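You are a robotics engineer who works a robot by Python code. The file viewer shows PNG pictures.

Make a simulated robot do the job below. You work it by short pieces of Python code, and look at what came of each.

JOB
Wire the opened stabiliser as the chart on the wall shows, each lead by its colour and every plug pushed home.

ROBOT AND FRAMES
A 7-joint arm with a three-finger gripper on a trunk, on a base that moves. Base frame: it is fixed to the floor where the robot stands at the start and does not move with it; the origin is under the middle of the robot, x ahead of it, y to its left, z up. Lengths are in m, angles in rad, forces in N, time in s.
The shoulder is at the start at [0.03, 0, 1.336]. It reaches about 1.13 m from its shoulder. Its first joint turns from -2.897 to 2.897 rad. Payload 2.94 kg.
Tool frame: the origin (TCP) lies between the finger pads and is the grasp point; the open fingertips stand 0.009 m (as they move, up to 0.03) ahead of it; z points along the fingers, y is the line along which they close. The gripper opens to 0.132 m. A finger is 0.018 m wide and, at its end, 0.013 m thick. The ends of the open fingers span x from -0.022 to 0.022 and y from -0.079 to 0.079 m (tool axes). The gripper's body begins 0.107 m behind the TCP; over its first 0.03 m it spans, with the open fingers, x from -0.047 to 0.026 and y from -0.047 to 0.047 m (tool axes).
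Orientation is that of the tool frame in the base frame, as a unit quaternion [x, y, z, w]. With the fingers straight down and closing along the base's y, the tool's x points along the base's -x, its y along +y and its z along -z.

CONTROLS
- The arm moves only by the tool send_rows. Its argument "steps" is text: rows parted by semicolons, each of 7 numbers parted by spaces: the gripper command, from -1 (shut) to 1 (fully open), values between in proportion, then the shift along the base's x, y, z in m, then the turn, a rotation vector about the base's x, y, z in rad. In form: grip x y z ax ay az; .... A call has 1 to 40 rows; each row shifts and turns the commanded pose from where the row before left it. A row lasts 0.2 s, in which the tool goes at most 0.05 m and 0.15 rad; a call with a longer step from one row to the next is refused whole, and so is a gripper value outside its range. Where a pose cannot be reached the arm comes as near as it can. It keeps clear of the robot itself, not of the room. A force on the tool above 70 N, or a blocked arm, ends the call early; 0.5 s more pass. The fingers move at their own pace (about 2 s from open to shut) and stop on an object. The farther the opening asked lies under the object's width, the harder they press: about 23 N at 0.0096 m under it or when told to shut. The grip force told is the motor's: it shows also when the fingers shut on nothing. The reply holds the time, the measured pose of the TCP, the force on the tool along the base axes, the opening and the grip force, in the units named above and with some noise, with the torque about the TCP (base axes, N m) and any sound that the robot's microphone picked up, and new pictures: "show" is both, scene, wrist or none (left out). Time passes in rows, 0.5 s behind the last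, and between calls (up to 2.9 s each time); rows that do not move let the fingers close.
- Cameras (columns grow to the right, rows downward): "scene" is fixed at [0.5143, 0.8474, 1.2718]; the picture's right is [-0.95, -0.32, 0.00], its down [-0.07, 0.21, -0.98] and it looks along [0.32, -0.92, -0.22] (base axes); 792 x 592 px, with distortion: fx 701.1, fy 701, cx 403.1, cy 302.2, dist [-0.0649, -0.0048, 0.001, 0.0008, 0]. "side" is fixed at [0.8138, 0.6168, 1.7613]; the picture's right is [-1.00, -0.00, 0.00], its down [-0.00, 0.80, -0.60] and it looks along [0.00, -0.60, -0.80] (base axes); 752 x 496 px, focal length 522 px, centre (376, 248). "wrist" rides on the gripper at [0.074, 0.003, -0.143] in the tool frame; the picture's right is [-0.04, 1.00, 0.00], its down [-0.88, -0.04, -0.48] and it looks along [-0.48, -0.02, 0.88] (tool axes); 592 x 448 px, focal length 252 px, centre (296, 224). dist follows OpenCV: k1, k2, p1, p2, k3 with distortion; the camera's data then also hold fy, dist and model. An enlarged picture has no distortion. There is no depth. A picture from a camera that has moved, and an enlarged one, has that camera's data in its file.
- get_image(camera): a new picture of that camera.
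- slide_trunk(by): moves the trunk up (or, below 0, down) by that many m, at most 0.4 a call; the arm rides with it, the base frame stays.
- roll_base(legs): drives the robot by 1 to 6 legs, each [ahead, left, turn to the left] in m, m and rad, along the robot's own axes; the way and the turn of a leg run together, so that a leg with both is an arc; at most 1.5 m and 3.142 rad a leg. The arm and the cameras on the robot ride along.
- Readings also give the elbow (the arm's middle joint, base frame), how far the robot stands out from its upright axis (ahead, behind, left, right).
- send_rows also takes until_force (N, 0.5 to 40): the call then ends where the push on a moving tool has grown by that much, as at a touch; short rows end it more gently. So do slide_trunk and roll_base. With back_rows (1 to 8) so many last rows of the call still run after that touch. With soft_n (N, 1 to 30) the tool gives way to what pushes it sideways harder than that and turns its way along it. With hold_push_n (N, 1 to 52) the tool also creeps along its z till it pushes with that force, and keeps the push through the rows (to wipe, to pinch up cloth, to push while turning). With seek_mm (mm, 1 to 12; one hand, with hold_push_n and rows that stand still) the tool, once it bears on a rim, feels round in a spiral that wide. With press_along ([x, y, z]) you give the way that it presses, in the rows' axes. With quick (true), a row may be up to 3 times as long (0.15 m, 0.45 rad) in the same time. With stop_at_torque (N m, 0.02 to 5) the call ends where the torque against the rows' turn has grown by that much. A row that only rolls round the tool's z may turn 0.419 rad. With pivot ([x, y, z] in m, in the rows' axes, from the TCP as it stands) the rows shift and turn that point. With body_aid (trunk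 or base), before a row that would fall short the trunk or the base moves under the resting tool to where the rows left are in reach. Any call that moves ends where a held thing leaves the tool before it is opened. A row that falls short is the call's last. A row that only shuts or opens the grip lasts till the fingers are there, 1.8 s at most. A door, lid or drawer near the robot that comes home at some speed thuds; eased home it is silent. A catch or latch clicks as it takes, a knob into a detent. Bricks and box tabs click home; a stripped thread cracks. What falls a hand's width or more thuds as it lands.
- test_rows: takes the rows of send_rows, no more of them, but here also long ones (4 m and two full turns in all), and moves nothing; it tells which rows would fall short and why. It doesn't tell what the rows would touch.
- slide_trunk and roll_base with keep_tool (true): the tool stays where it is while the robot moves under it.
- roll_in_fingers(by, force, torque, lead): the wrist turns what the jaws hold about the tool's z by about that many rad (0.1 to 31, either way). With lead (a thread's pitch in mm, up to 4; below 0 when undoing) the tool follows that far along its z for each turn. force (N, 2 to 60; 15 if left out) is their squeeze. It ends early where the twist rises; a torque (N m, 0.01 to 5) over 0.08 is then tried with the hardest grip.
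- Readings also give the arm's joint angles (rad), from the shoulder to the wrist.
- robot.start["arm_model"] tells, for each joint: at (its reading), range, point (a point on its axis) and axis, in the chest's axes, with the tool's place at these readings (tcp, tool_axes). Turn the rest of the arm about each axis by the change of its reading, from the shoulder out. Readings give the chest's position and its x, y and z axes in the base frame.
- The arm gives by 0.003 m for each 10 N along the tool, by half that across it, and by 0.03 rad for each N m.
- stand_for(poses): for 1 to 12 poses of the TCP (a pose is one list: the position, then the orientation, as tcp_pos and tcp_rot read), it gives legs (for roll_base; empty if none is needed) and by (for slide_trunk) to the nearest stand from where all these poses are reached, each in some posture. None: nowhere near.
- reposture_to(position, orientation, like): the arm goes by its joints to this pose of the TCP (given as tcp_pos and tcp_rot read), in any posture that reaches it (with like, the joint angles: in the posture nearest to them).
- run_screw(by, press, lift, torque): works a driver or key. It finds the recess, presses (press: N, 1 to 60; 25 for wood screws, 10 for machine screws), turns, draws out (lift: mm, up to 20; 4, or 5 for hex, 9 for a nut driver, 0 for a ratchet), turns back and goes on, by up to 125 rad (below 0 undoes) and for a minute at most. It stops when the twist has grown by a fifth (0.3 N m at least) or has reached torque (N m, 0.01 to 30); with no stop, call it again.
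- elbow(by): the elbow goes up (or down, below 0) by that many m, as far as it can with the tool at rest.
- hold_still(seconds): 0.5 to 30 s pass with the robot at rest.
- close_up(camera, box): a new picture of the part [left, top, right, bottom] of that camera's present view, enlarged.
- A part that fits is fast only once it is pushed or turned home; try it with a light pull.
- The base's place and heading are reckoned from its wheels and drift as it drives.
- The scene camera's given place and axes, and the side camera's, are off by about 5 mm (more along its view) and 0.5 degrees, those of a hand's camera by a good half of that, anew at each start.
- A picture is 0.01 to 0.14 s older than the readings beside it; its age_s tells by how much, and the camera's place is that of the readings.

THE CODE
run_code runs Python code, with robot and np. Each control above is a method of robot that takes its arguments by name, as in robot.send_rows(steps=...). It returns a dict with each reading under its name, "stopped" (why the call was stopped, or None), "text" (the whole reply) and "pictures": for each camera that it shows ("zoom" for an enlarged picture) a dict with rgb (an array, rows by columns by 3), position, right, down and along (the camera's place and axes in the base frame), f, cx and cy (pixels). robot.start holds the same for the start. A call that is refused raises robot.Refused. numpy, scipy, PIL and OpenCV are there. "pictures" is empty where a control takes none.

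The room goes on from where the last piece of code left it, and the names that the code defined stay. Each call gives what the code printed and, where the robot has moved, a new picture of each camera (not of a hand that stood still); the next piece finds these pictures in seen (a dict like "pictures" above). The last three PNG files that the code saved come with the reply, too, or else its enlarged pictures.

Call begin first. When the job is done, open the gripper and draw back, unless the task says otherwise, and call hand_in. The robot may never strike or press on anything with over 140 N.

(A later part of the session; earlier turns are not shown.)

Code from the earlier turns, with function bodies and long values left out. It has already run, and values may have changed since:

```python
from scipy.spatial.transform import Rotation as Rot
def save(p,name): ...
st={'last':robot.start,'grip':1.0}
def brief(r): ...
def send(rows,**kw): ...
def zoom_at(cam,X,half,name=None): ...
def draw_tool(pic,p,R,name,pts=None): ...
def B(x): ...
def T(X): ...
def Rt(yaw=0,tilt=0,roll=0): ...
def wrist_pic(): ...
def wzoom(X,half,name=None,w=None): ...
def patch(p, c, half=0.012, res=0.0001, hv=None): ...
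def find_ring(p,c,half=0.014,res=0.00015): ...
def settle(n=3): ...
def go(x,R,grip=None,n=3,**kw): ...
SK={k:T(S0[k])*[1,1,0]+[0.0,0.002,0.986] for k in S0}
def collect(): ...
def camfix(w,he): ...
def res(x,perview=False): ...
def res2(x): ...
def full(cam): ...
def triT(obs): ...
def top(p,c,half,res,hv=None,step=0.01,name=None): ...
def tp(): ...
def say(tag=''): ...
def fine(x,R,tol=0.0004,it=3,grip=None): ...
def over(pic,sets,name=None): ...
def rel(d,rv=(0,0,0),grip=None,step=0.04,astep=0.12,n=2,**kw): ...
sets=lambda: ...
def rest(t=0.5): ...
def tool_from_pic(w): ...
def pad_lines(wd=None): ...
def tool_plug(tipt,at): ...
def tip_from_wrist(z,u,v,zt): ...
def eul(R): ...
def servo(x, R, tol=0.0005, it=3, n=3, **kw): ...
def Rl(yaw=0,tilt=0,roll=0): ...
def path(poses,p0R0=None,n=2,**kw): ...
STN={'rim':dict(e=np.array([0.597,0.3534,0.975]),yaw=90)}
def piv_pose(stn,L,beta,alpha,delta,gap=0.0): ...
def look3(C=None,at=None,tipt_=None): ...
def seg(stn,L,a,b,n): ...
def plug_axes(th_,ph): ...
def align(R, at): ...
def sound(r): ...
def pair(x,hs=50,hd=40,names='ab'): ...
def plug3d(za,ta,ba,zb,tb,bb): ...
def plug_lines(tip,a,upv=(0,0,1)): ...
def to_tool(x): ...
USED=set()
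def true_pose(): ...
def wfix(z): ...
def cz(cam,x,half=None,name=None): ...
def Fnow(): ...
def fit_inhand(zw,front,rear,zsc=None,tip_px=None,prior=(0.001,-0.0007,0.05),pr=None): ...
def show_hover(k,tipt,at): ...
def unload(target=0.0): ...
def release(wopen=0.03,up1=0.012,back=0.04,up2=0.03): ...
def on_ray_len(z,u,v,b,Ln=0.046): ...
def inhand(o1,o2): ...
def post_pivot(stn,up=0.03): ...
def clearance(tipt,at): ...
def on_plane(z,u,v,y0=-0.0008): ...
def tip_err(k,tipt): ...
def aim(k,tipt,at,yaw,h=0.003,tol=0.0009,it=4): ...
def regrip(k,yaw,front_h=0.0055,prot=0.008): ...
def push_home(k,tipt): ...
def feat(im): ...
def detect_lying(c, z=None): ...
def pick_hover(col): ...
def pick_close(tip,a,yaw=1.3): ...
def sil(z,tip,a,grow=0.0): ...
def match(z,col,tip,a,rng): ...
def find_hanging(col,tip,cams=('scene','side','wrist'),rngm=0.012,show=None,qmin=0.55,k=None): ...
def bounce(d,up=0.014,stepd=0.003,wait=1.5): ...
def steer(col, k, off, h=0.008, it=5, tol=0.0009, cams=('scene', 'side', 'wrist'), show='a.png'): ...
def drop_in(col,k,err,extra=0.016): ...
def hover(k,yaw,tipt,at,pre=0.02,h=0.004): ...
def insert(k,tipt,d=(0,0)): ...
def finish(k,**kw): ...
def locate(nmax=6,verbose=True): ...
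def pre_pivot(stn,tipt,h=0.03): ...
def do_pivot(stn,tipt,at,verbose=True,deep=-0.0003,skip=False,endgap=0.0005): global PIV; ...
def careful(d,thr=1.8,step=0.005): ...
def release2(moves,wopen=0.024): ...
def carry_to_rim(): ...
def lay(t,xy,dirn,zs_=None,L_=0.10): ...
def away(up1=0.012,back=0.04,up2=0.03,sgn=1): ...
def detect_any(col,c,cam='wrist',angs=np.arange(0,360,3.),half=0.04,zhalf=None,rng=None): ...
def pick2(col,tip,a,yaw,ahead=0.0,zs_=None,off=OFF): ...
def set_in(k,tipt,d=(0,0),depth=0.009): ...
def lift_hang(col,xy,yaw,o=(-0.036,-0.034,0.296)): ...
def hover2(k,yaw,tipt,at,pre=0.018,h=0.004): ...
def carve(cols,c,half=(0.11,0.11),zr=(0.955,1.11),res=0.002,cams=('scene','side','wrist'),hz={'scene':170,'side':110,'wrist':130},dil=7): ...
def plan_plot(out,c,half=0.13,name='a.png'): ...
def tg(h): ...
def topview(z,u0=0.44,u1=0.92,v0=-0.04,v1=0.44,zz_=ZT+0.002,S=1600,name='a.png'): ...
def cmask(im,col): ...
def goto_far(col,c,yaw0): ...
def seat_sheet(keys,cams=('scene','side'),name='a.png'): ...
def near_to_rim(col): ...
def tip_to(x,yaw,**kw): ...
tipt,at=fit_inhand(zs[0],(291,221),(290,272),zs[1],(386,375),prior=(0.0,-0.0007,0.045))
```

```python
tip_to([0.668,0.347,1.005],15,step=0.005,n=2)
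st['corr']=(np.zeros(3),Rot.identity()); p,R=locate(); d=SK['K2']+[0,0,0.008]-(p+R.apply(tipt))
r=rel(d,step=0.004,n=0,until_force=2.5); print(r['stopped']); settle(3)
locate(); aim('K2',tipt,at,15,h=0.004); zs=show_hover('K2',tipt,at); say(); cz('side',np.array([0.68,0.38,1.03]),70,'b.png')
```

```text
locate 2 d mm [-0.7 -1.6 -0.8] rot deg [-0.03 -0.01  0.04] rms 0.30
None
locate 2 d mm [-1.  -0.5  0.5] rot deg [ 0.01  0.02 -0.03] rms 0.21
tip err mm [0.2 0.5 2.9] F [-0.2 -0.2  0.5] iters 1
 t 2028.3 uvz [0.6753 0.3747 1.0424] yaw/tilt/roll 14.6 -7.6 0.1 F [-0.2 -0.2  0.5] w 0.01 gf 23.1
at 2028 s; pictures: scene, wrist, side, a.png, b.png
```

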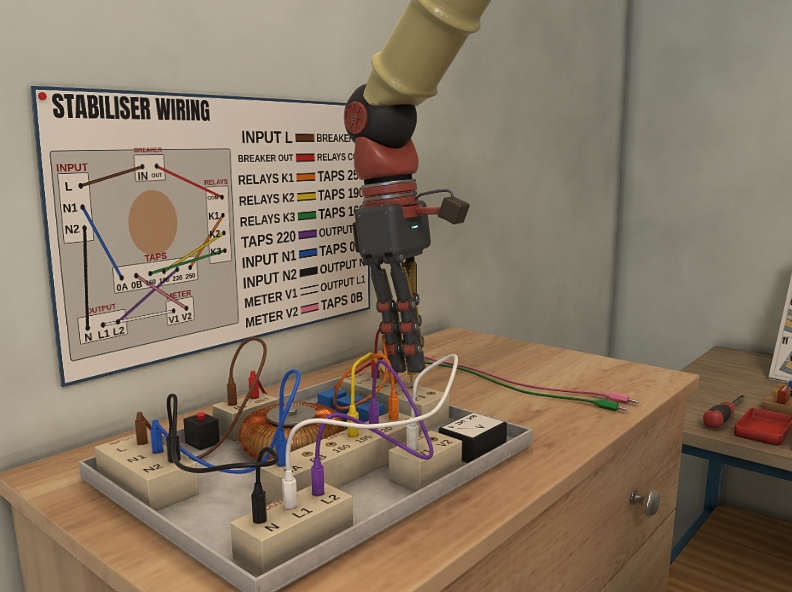

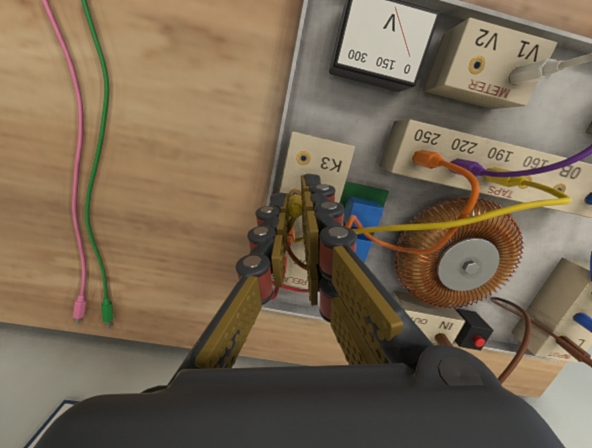

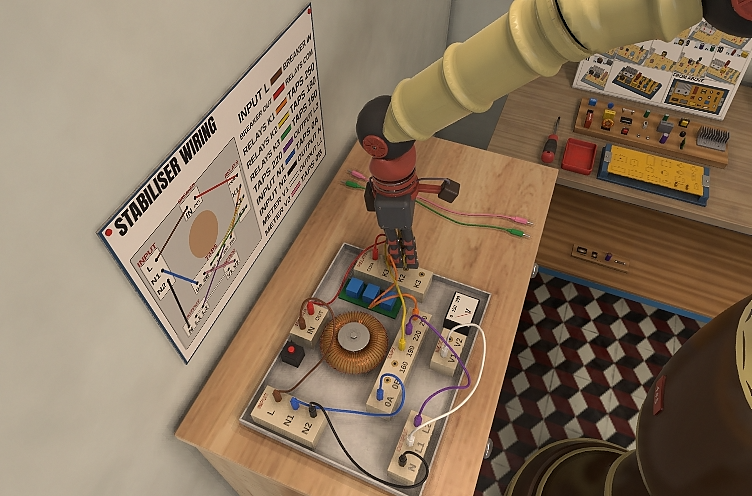

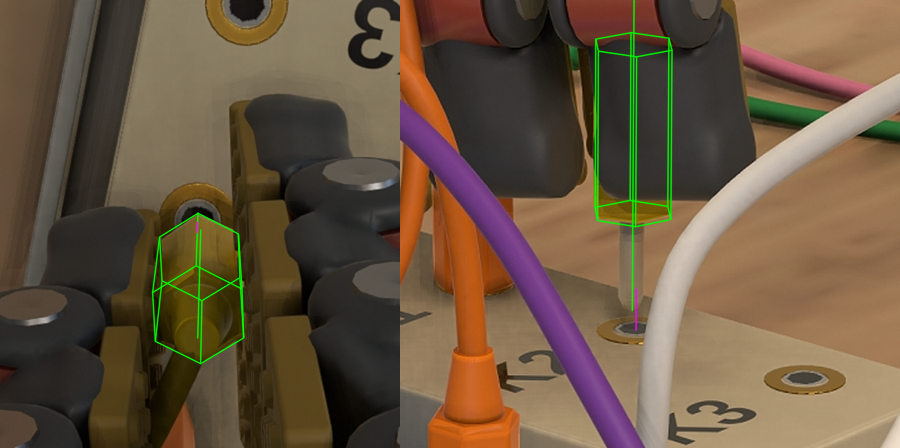

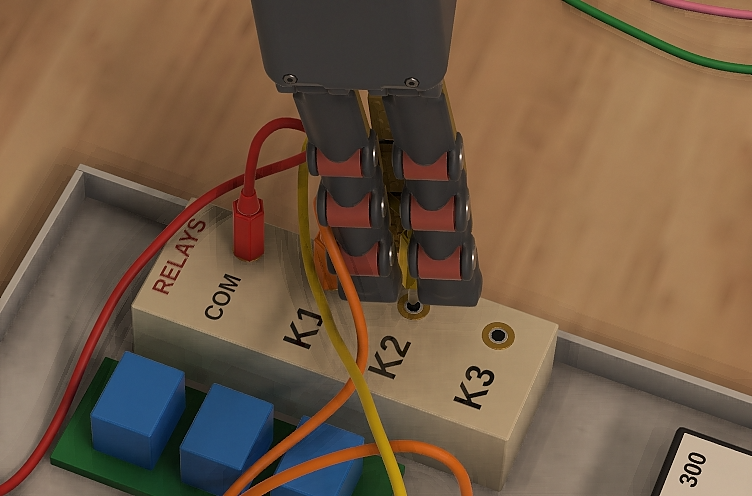

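```python
import inspect
ok=set_in('K2',tipt,d=(-0.0002,-0.0004))
print(ok)
if ok:
    tipt=regrip('K2',15,prot=0.009); at=np.array([0,0,1.])
    z1=cz('wrist',SK['K2']+[0,0,0.015],50); z2=cz('scene',SK['K2']+[0,0,0.02],66)
    save(z1['rgb'],'a.png'); save(z2['rgb'],'b.png')
```

```text
entered [ 1.2 -1.1 -2.3] [-0.9 -1.1  2.4]
set in [ 1.1  0.9 -8.2] [-1.4 -1.9  5. ]
True
regrip err [-1.9  0.  -1.3] [ 0.9 -0.6 -0.6]
at 2037 s; pictures: scene, wrist, side, a.png, b.png
```

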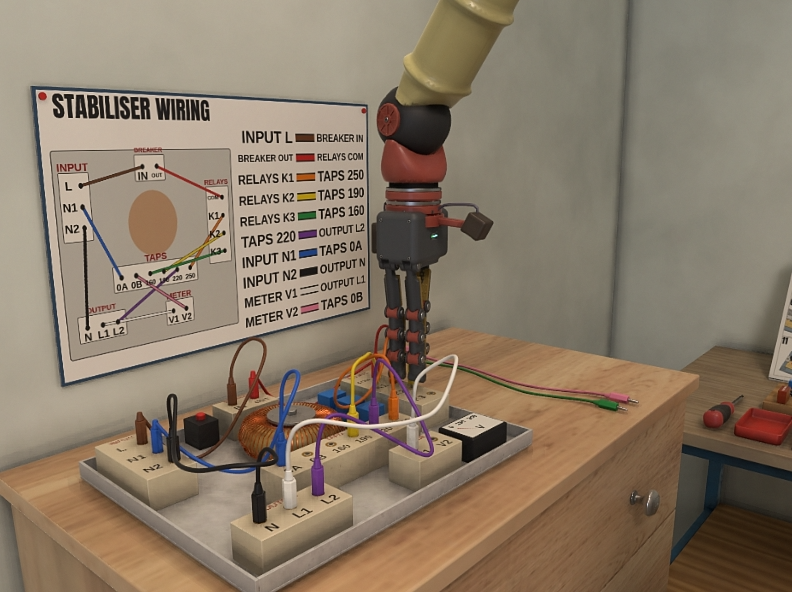

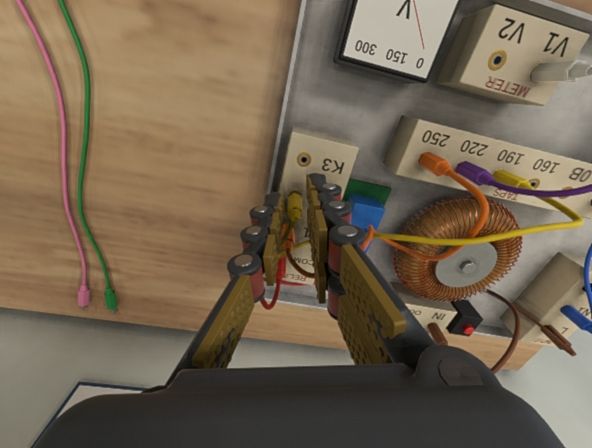

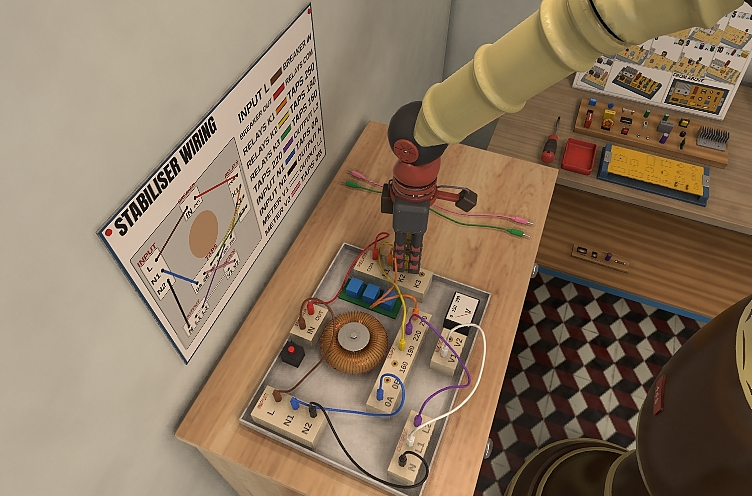

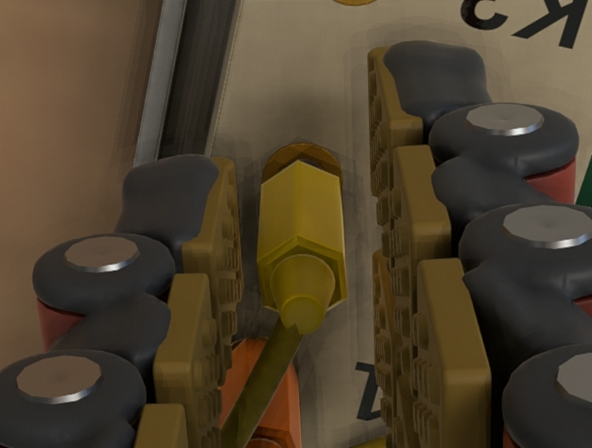

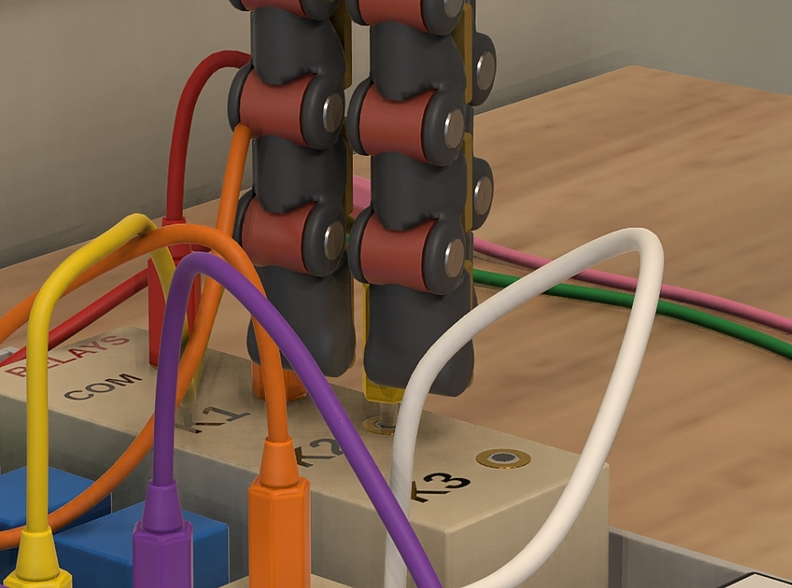

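```python
send([[-1,0,0,0,0,0,0]]*3); say('closed')
ok=push_home('K2',tipt)
print(ok)
z2=cz('scene',SK['K2']+[0,0,0.02],66); save(z2['rgb'],'b.png')
```

```text
closed t 2038.5 uvz [0.6713 0.3744 1.0354] yaw/tilt/roll 15.0 0.1 -0.1 F [ 0.8 -1.3  0.2] w 0.0075 gf 23.3 
0.4mm [-0.2 -1.7  4.7] | 1.3mm [-1.  -0.7  8.3] | 3.8mm [-2.7 -1.7 10.5] | 5.3mm [-0.4 -1.4  8.1] SNAP | 6.4mm [-1.5  0.2  9.9] | 6.4mm [-2.1 -1.8 15.1]
tip now [  0.5  -1.1 -16. ] ['heard: snap'] None
True
at 2046 s; pictures: scene, wrist, side, b.png
```

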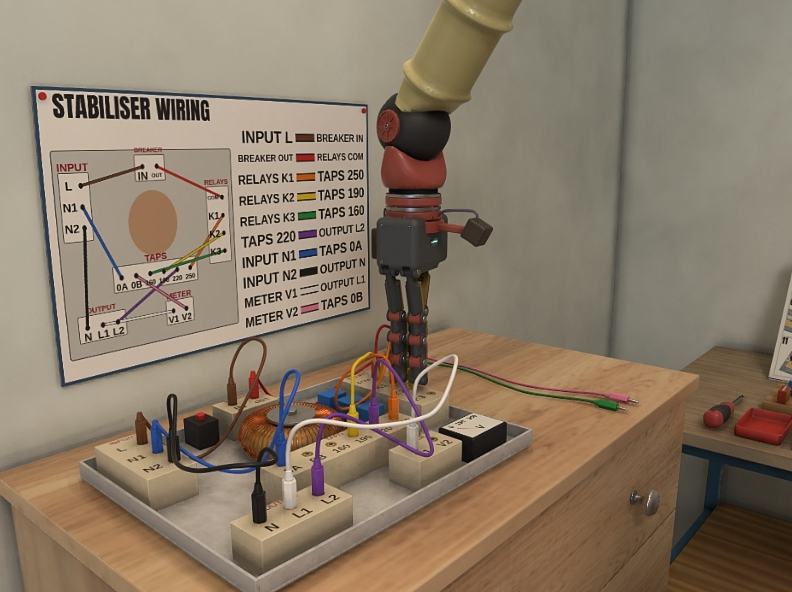

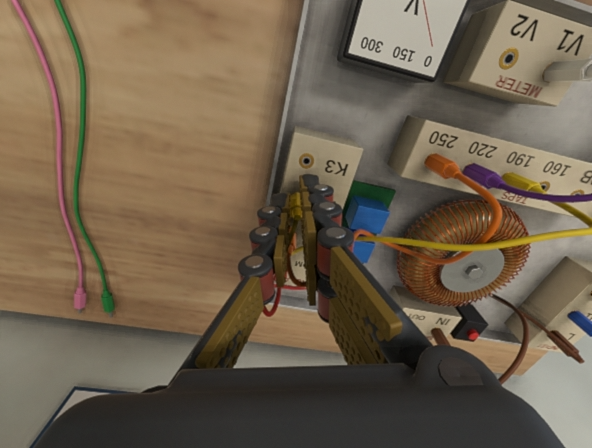

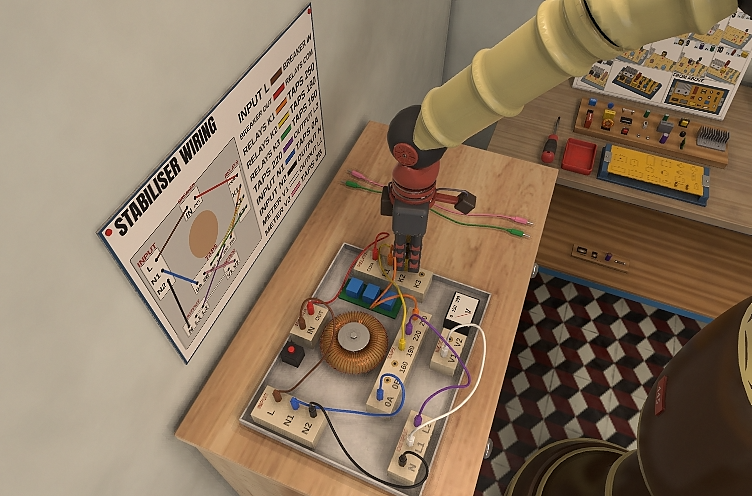

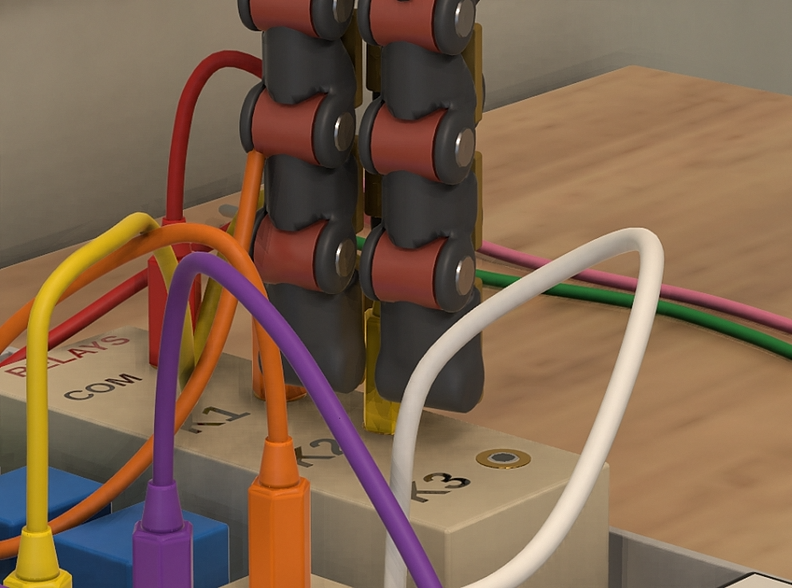

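```python
USED.add('K2')
ok=release2(away(0.002,0.032,0.0),wopen=0.016)
z2=cz('scene',SK['K2']+[0,0,0.03],80); save(z2['rgb'],'b.png')
z3=cz('side',SK['K2']+[0,0,0.03],70); save(z3['rgb'],'c.png')
```

```text
unloaded F [ 2.5 -0.2  0.1] [0.6725 0.3738 1.029 ]
released t 2052.9 uvz [0.6395 0.3648 1.0299] yaw/tilt/roll 15.1 0.2 -0.1 F [-0.3 -0.2 -0.3] w 0.0155 gf 0.1
at 2053 s; pictures: scene, wrist, side, b.png, c.png
```

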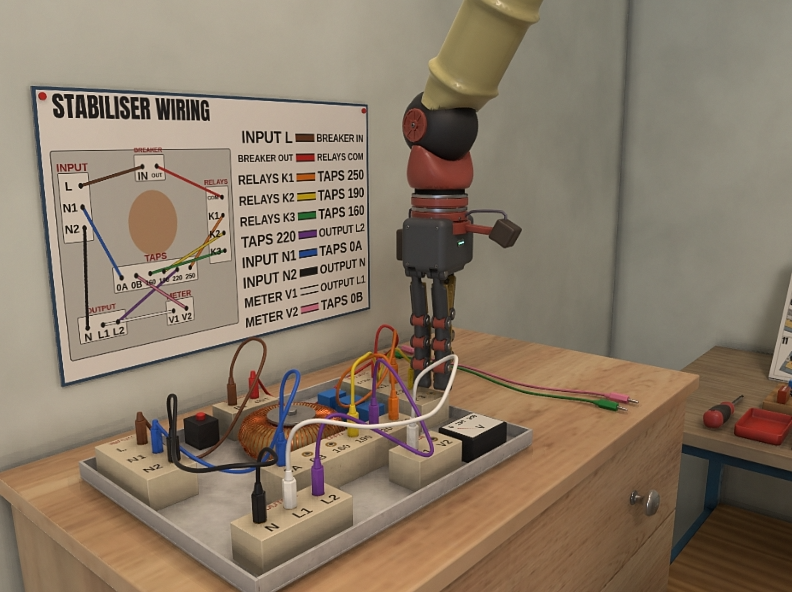

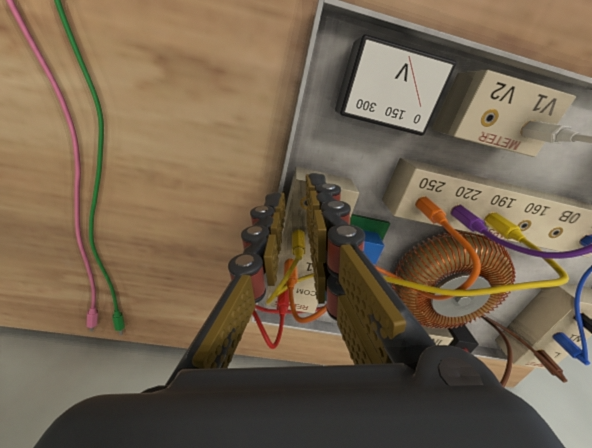

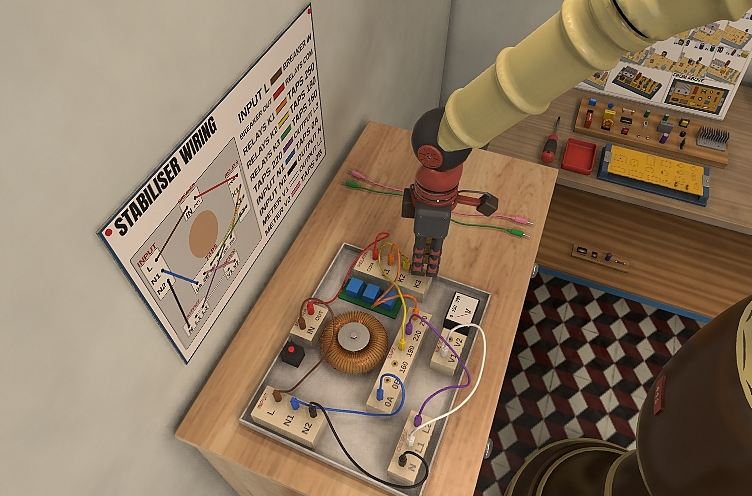

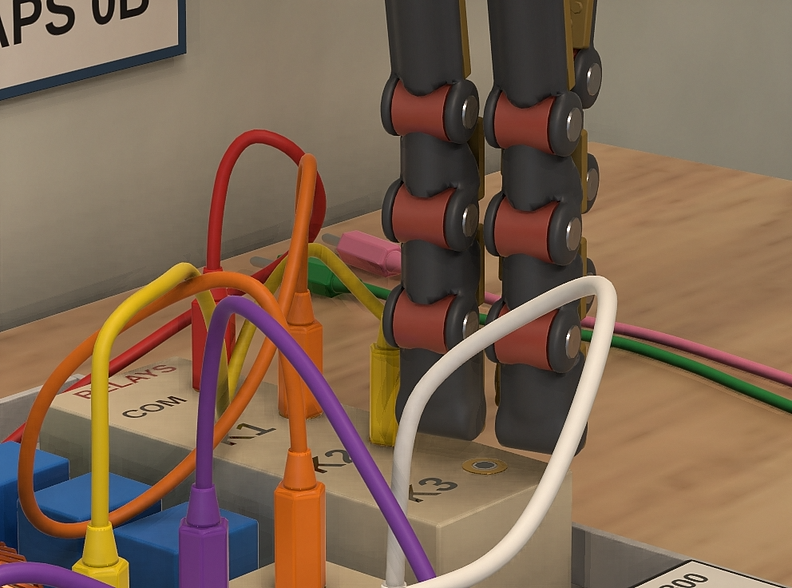

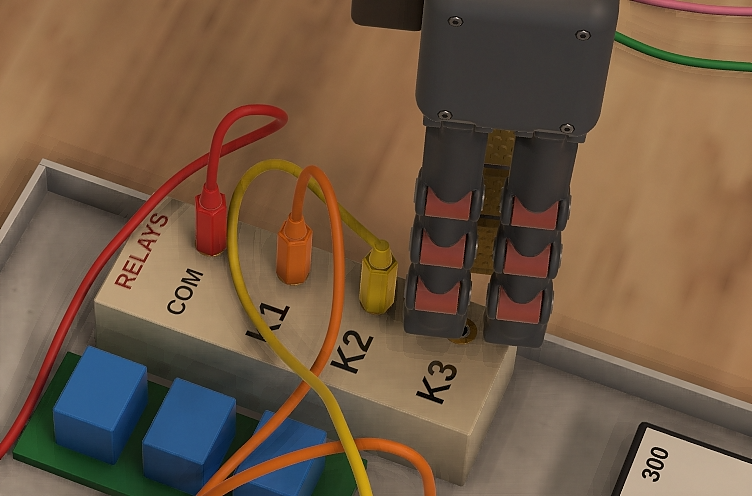

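```python
careful([-0.005,-0.012,0.002],thr=1.5); careful([0,0,0.09],thr=1.5,step=0.008)
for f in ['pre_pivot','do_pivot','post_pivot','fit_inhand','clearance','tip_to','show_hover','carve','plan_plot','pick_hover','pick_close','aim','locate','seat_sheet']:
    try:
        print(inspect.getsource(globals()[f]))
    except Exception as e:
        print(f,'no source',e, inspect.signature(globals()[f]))
print(STN)
```

```text
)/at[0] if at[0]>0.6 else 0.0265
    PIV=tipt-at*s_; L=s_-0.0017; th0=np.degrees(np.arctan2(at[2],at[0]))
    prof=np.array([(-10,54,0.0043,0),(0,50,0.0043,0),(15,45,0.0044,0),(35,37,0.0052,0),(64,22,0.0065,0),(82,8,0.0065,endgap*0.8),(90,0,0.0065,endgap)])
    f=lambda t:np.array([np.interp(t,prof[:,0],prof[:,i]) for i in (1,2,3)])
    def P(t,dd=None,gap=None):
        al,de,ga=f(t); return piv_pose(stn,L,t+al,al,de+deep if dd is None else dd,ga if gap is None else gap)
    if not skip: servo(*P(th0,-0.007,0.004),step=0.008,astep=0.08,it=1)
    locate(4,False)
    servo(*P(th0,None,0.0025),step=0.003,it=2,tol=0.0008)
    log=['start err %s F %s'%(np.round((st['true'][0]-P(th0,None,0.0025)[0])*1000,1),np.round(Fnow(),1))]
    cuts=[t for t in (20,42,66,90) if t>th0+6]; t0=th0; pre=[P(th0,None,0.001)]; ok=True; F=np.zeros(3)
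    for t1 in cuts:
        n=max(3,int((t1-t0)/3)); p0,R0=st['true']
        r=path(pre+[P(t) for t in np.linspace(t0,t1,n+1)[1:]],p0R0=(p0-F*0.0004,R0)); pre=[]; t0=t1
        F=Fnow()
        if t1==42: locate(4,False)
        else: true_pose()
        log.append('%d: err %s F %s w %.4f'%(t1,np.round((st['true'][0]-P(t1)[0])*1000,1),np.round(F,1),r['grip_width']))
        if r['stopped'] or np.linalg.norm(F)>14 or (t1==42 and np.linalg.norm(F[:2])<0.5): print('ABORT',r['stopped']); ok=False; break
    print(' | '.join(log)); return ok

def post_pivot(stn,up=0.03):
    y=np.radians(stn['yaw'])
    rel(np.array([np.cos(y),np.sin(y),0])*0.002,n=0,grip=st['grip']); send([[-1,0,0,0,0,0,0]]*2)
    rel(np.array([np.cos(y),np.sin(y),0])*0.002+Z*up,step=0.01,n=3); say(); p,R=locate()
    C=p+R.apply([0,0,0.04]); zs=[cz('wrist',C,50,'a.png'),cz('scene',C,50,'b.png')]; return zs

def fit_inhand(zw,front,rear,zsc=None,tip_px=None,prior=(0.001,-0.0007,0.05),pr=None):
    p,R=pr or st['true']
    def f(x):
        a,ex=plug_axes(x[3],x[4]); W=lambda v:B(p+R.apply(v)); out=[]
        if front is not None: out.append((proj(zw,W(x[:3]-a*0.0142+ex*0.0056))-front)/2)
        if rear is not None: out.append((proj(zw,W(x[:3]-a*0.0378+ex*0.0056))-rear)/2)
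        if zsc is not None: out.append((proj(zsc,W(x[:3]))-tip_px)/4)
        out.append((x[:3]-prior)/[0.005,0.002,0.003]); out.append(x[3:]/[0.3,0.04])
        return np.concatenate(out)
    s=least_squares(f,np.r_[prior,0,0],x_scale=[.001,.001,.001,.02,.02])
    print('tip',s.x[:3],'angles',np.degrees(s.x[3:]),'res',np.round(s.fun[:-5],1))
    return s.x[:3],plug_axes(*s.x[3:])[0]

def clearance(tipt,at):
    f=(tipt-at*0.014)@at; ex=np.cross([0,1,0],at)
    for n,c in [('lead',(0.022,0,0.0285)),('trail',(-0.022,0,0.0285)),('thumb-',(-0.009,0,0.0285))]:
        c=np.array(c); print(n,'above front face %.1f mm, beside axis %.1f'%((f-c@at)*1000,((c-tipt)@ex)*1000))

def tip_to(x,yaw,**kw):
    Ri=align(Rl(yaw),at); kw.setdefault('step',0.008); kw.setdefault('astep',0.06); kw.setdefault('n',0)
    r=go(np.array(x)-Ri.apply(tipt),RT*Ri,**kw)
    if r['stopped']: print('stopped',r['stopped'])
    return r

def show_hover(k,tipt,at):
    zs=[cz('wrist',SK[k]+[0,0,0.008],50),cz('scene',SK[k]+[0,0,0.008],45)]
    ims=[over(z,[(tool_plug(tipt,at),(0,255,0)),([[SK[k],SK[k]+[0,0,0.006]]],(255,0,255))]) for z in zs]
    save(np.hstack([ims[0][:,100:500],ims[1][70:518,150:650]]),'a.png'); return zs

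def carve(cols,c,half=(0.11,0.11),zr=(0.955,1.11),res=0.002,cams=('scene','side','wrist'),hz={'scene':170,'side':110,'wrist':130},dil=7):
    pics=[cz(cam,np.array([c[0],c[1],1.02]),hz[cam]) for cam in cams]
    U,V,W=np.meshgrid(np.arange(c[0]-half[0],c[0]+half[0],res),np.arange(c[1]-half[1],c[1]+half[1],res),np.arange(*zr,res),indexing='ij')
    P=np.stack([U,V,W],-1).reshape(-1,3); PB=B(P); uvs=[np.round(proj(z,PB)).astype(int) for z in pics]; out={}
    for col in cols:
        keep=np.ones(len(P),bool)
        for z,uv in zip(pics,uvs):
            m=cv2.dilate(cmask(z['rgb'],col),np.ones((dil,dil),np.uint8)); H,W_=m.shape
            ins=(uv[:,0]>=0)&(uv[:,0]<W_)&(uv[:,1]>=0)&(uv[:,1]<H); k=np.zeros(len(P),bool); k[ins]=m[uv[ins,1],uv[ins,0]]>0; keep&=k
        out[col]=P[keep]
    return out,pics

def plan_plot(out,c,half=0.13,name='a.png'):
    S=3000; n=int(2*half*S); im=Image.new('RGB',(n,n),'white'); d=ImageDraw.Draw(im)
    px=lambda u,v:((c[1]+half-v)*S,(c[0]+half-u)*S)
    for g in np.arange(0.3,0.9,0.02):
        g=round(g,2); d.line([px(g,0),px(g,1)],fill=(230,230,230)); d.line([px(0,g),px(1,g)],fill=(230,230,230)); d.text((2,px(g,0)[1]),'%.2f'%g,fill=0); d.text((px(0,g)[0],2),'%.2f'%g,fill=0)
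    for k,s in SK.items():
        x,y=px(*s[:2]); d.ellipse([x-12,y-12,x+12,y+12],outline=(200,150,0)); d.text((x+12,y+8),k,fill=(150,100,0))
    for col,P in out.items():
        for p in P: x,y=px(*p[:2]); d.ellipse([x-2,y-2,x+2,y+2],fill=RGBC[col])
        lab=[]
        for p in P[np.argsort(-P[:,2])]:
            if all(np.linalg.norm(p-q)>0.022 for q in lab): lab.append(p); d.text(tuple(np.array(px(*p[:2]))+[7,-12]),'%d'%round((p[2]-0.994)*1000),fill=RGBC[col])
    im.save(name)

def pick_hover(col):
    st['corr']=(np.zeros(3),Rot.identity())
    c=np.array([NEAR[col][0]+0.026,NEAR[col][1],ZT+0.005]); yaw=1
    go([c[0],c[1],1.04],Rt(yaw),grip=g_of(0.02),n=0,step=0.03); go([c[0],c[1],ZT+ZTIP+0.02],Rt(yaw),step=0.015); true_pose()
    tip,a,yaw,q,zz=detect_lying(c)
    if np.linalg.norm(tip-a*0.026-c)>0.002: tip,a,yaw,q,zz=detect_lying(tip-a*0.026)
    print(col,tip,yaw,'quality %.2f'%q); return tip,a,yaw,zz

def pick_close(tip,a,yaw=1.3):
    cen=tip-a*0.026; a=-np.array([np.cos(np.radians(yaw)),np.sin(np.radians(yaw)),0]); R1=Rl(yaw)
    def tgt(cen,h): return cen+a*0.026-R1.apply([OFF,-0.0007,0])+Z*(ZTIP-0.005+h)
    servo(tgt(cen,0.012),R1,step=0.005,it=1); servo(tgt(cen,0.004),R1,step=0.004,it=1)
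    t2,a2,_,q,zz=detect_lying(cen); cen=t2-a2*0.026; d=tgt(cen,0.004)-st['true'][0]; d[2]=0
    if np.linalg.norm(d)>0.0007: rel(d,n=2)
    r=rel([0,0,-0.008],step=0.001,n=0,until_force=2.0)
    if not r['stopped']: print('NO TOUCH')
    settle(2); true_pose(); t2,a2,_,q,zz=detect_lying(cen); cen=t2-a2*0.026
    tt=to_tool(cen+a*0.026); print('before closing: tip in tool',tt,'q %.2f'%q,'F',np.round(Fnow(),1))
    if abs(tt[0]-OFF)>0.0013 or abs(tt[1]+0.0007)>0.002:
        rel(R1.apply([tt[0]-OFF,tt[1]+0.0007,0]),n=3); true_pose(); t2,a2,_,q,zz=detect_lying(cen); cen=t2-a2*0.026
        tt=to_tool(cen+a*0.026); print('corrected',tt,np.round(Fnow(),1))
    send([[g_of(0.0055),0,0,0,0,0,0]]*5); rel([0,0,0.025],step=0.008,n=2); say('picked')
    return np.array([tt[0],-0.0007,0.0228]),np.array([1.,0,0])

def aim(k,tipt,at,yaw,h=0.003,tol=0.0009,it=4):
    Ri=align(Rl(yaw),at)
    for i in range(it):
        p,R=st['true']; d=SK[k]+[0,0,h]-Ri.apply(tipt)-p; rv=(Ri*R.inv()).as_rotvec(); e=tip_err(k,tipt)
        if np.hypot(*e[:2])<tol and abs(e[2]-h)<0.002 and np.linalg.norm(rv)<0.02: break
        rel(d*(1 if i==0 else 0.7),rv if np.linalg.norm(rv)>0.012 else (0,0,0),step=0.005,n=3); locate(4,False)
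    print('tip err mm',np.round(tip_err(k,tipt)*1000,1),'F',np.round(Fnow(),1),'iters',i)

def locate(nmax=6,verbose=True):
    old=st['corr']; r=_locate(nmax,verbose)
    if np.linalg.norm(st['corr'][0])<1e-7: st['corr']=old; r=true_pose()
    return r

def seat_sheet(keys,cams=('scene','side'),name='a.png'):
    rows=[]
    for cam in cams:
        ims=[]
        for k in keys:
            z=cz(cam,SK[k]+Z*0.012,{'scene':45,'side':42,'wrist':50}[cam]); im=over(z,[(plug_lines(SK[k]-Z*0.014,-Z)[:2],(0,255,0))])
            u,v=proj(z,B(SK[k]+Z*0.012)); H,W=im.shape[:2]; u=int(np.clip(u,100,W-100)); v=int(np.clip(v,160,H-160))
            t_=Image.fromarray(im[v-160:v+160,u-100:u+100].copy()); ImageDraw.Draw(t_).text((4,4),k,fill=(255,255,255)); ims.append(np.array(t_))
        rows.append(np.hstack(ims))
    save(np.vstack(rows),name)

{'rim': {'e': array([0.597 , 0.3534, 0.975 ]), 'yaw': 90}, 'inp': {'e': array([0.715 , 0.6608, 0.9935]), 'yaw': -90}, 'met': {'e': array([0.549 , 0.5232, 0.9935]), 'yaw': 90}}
at 2058 s; pictures: scene, wrist, side
```

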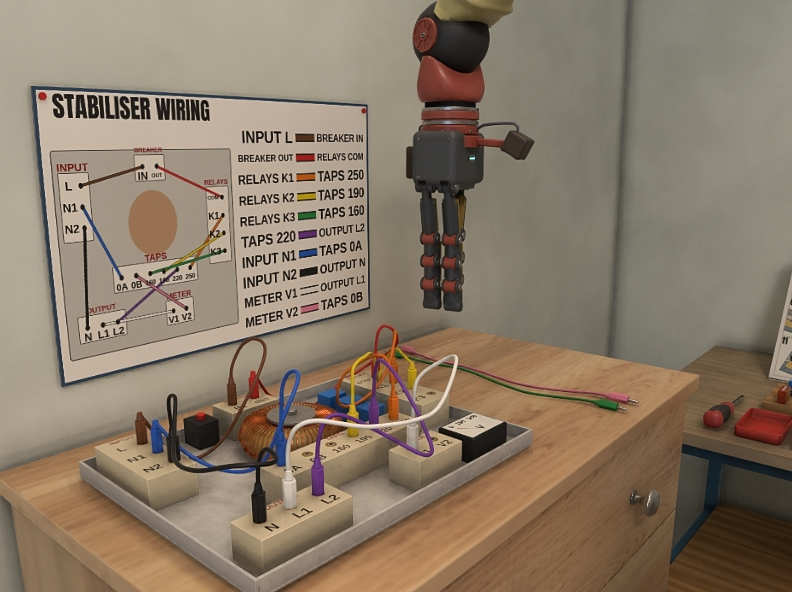

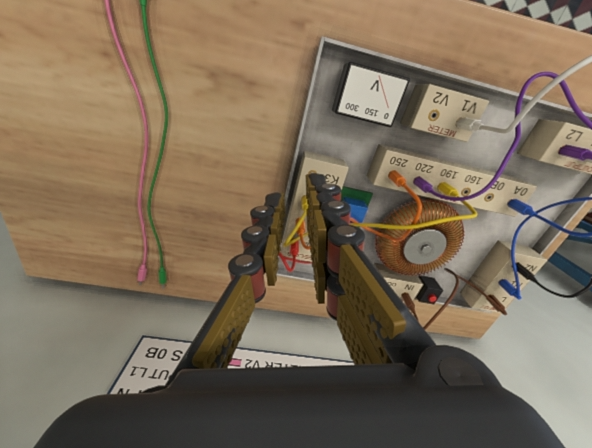

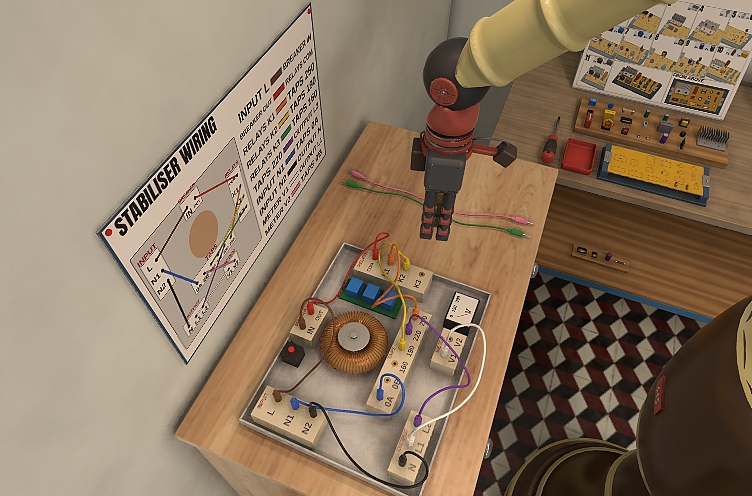

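```python
go([0.60,0.40,1.19],Rt(10),step=0.02,astep=0.1,n=0); go([0.60,0.50,1.19],Rt(0),step=0.02,n=3)
st['corr']=(np.zeros(3),Rot.identity()); locate()
out,pics=carve(['blue','purple','white','orange','yellow','black'],(0.61,0.53),half=(0.14,0.17),hz={'scene':190,'side':130,'wrist':150})
plan_plot(out,(0.61,0.53),half=0.15,name='a.png')
save(pics[0]['rgb'],'b.png'); save(pics[2]['rgb'],'c.png')
```

```text
locate 4 d mm [-1.3  1.  -0.5] rot deg [0.05 0.05 0.04] rms 0.25
at 2063 s; pictures: scene, wrist, side, a.png, b.png, c.png
```

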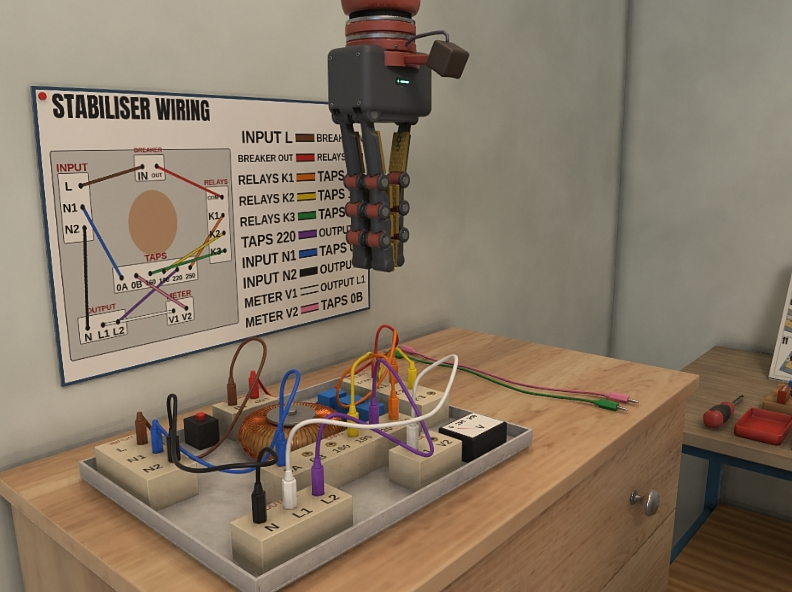

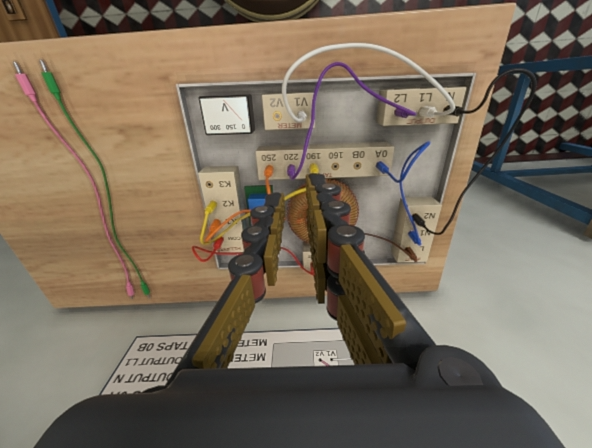

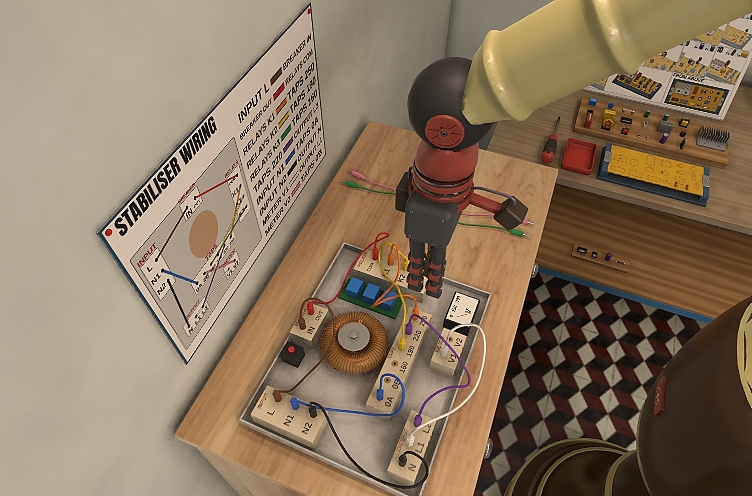

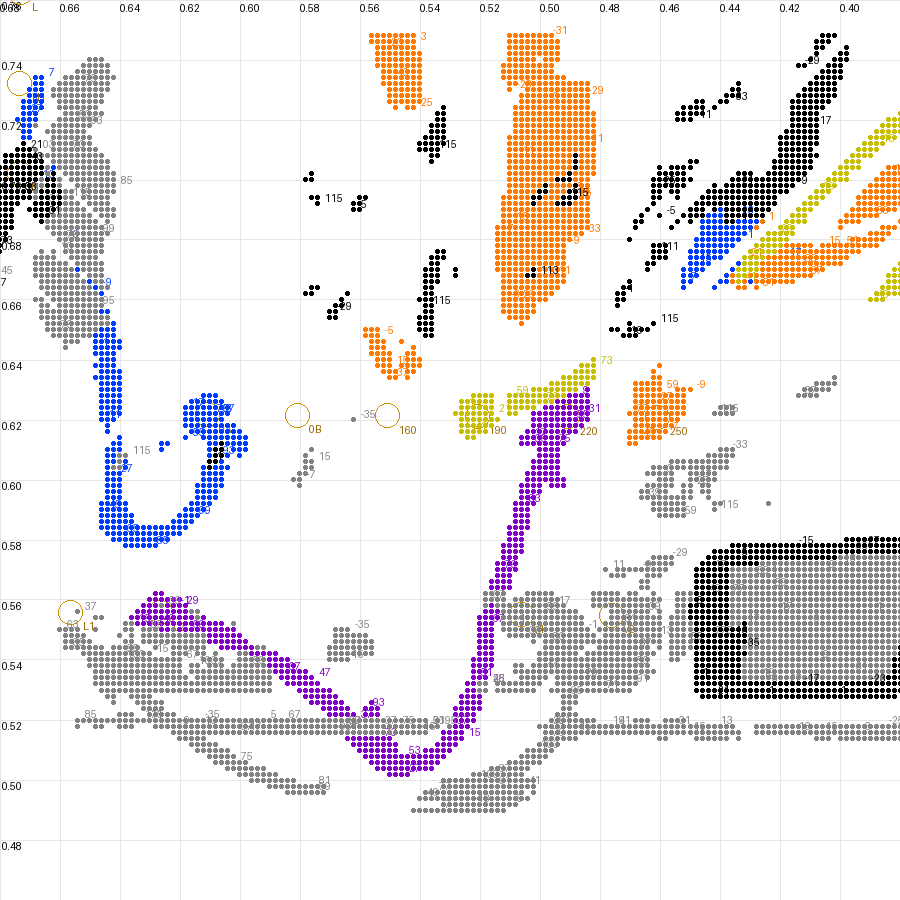

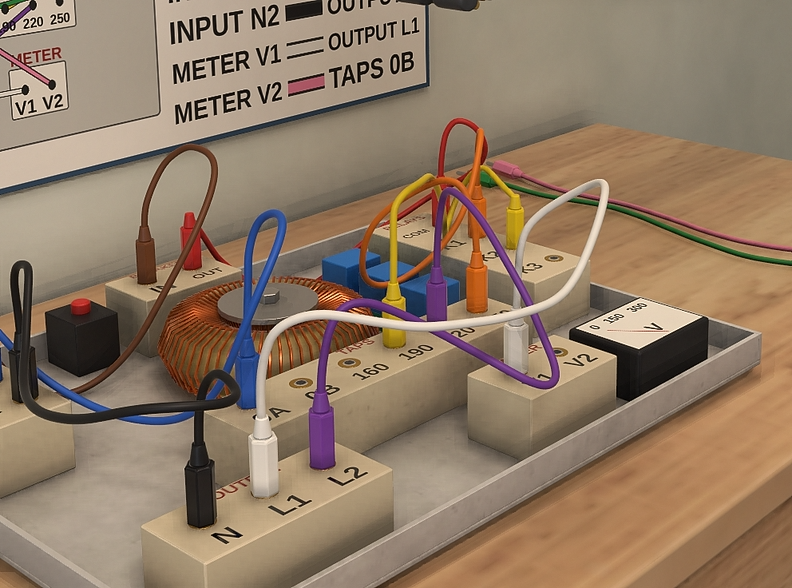

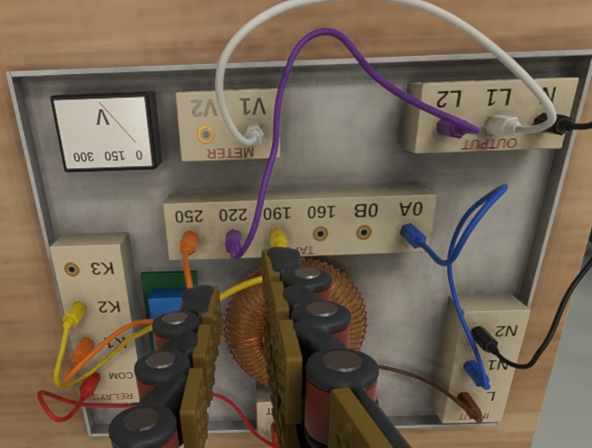

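```python
go([0.57,0.33,1.19],Rt(1),step=0.03,n=0)
tipt,at=near_to_rim('green'); print(tipt,at)
```

```text
green [0.4814 0.1807 0.957 ] 1.0 quality 0.91
before closing: tip in tool [ 0.0282 -0.001   0.0227] q 0.92 F [-0.4 -0.  -0.2]
picked t 2078.0 uvz [0.5099 0.1824 1.004 ] yaw/tilt/roll 1.4 -0.1 -0.0 F [-0.  -0.  -0.1] w 0.0115 gf 12.2 
[ 0.0282 -0.0007  0.0228] [1. 0. 0.]
at 2078 s; pictures: scene, wrist, side, c.png
```

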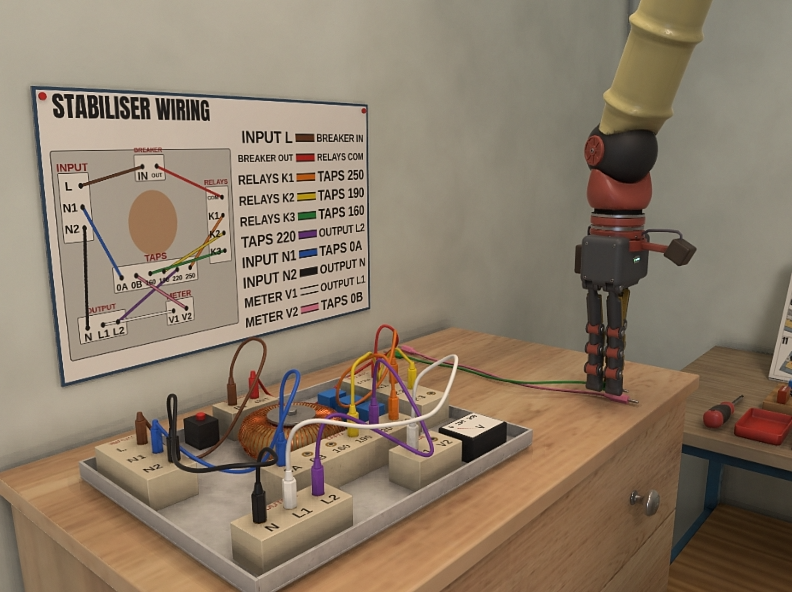

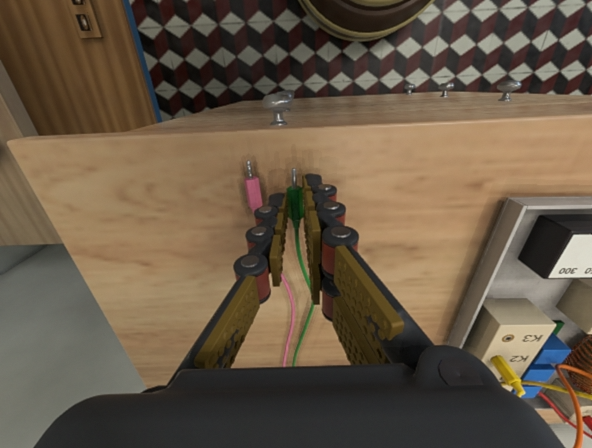

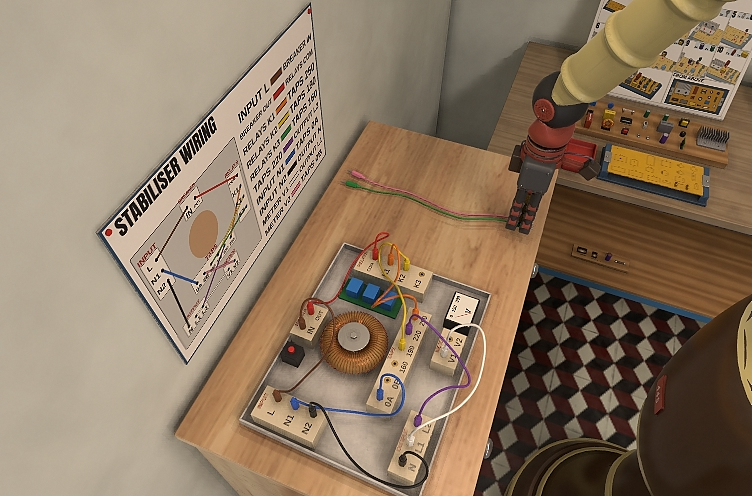

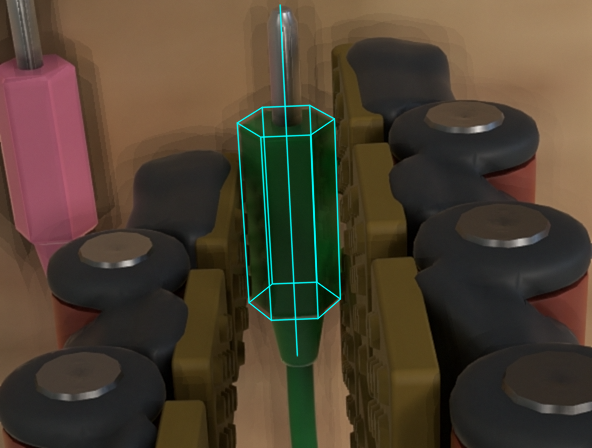

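```python
go([0.52,0.19,1.12],Rt(1),step=0.015,n=0)
go([0.57,0.28,1.13],Rt(50),step=0.015,astep=0.1,n=0)
go([0.597,0.35,1.09],Rt(90),step=0.015,astep=0.1,n=2)
stn=STN['rim']; pre_pivot(stn,tipt); say()
```

```text
locate 1 d mm [-0.9  0.5  0.5] rot deg [0. 0. 0.] rms 0.21
 t 2087.6 uvz [0.596  0.3583 1.0412] yaw/tilt/roll 90.1 48.7 -0.1 F [-0.  -0.1 -0.1] w 0.0115 gf 12.7
at 2088 s; pictures: scene, wrist, side, 3551_zoom.png, 3552_zoom.png, 3553_zoom.png
```

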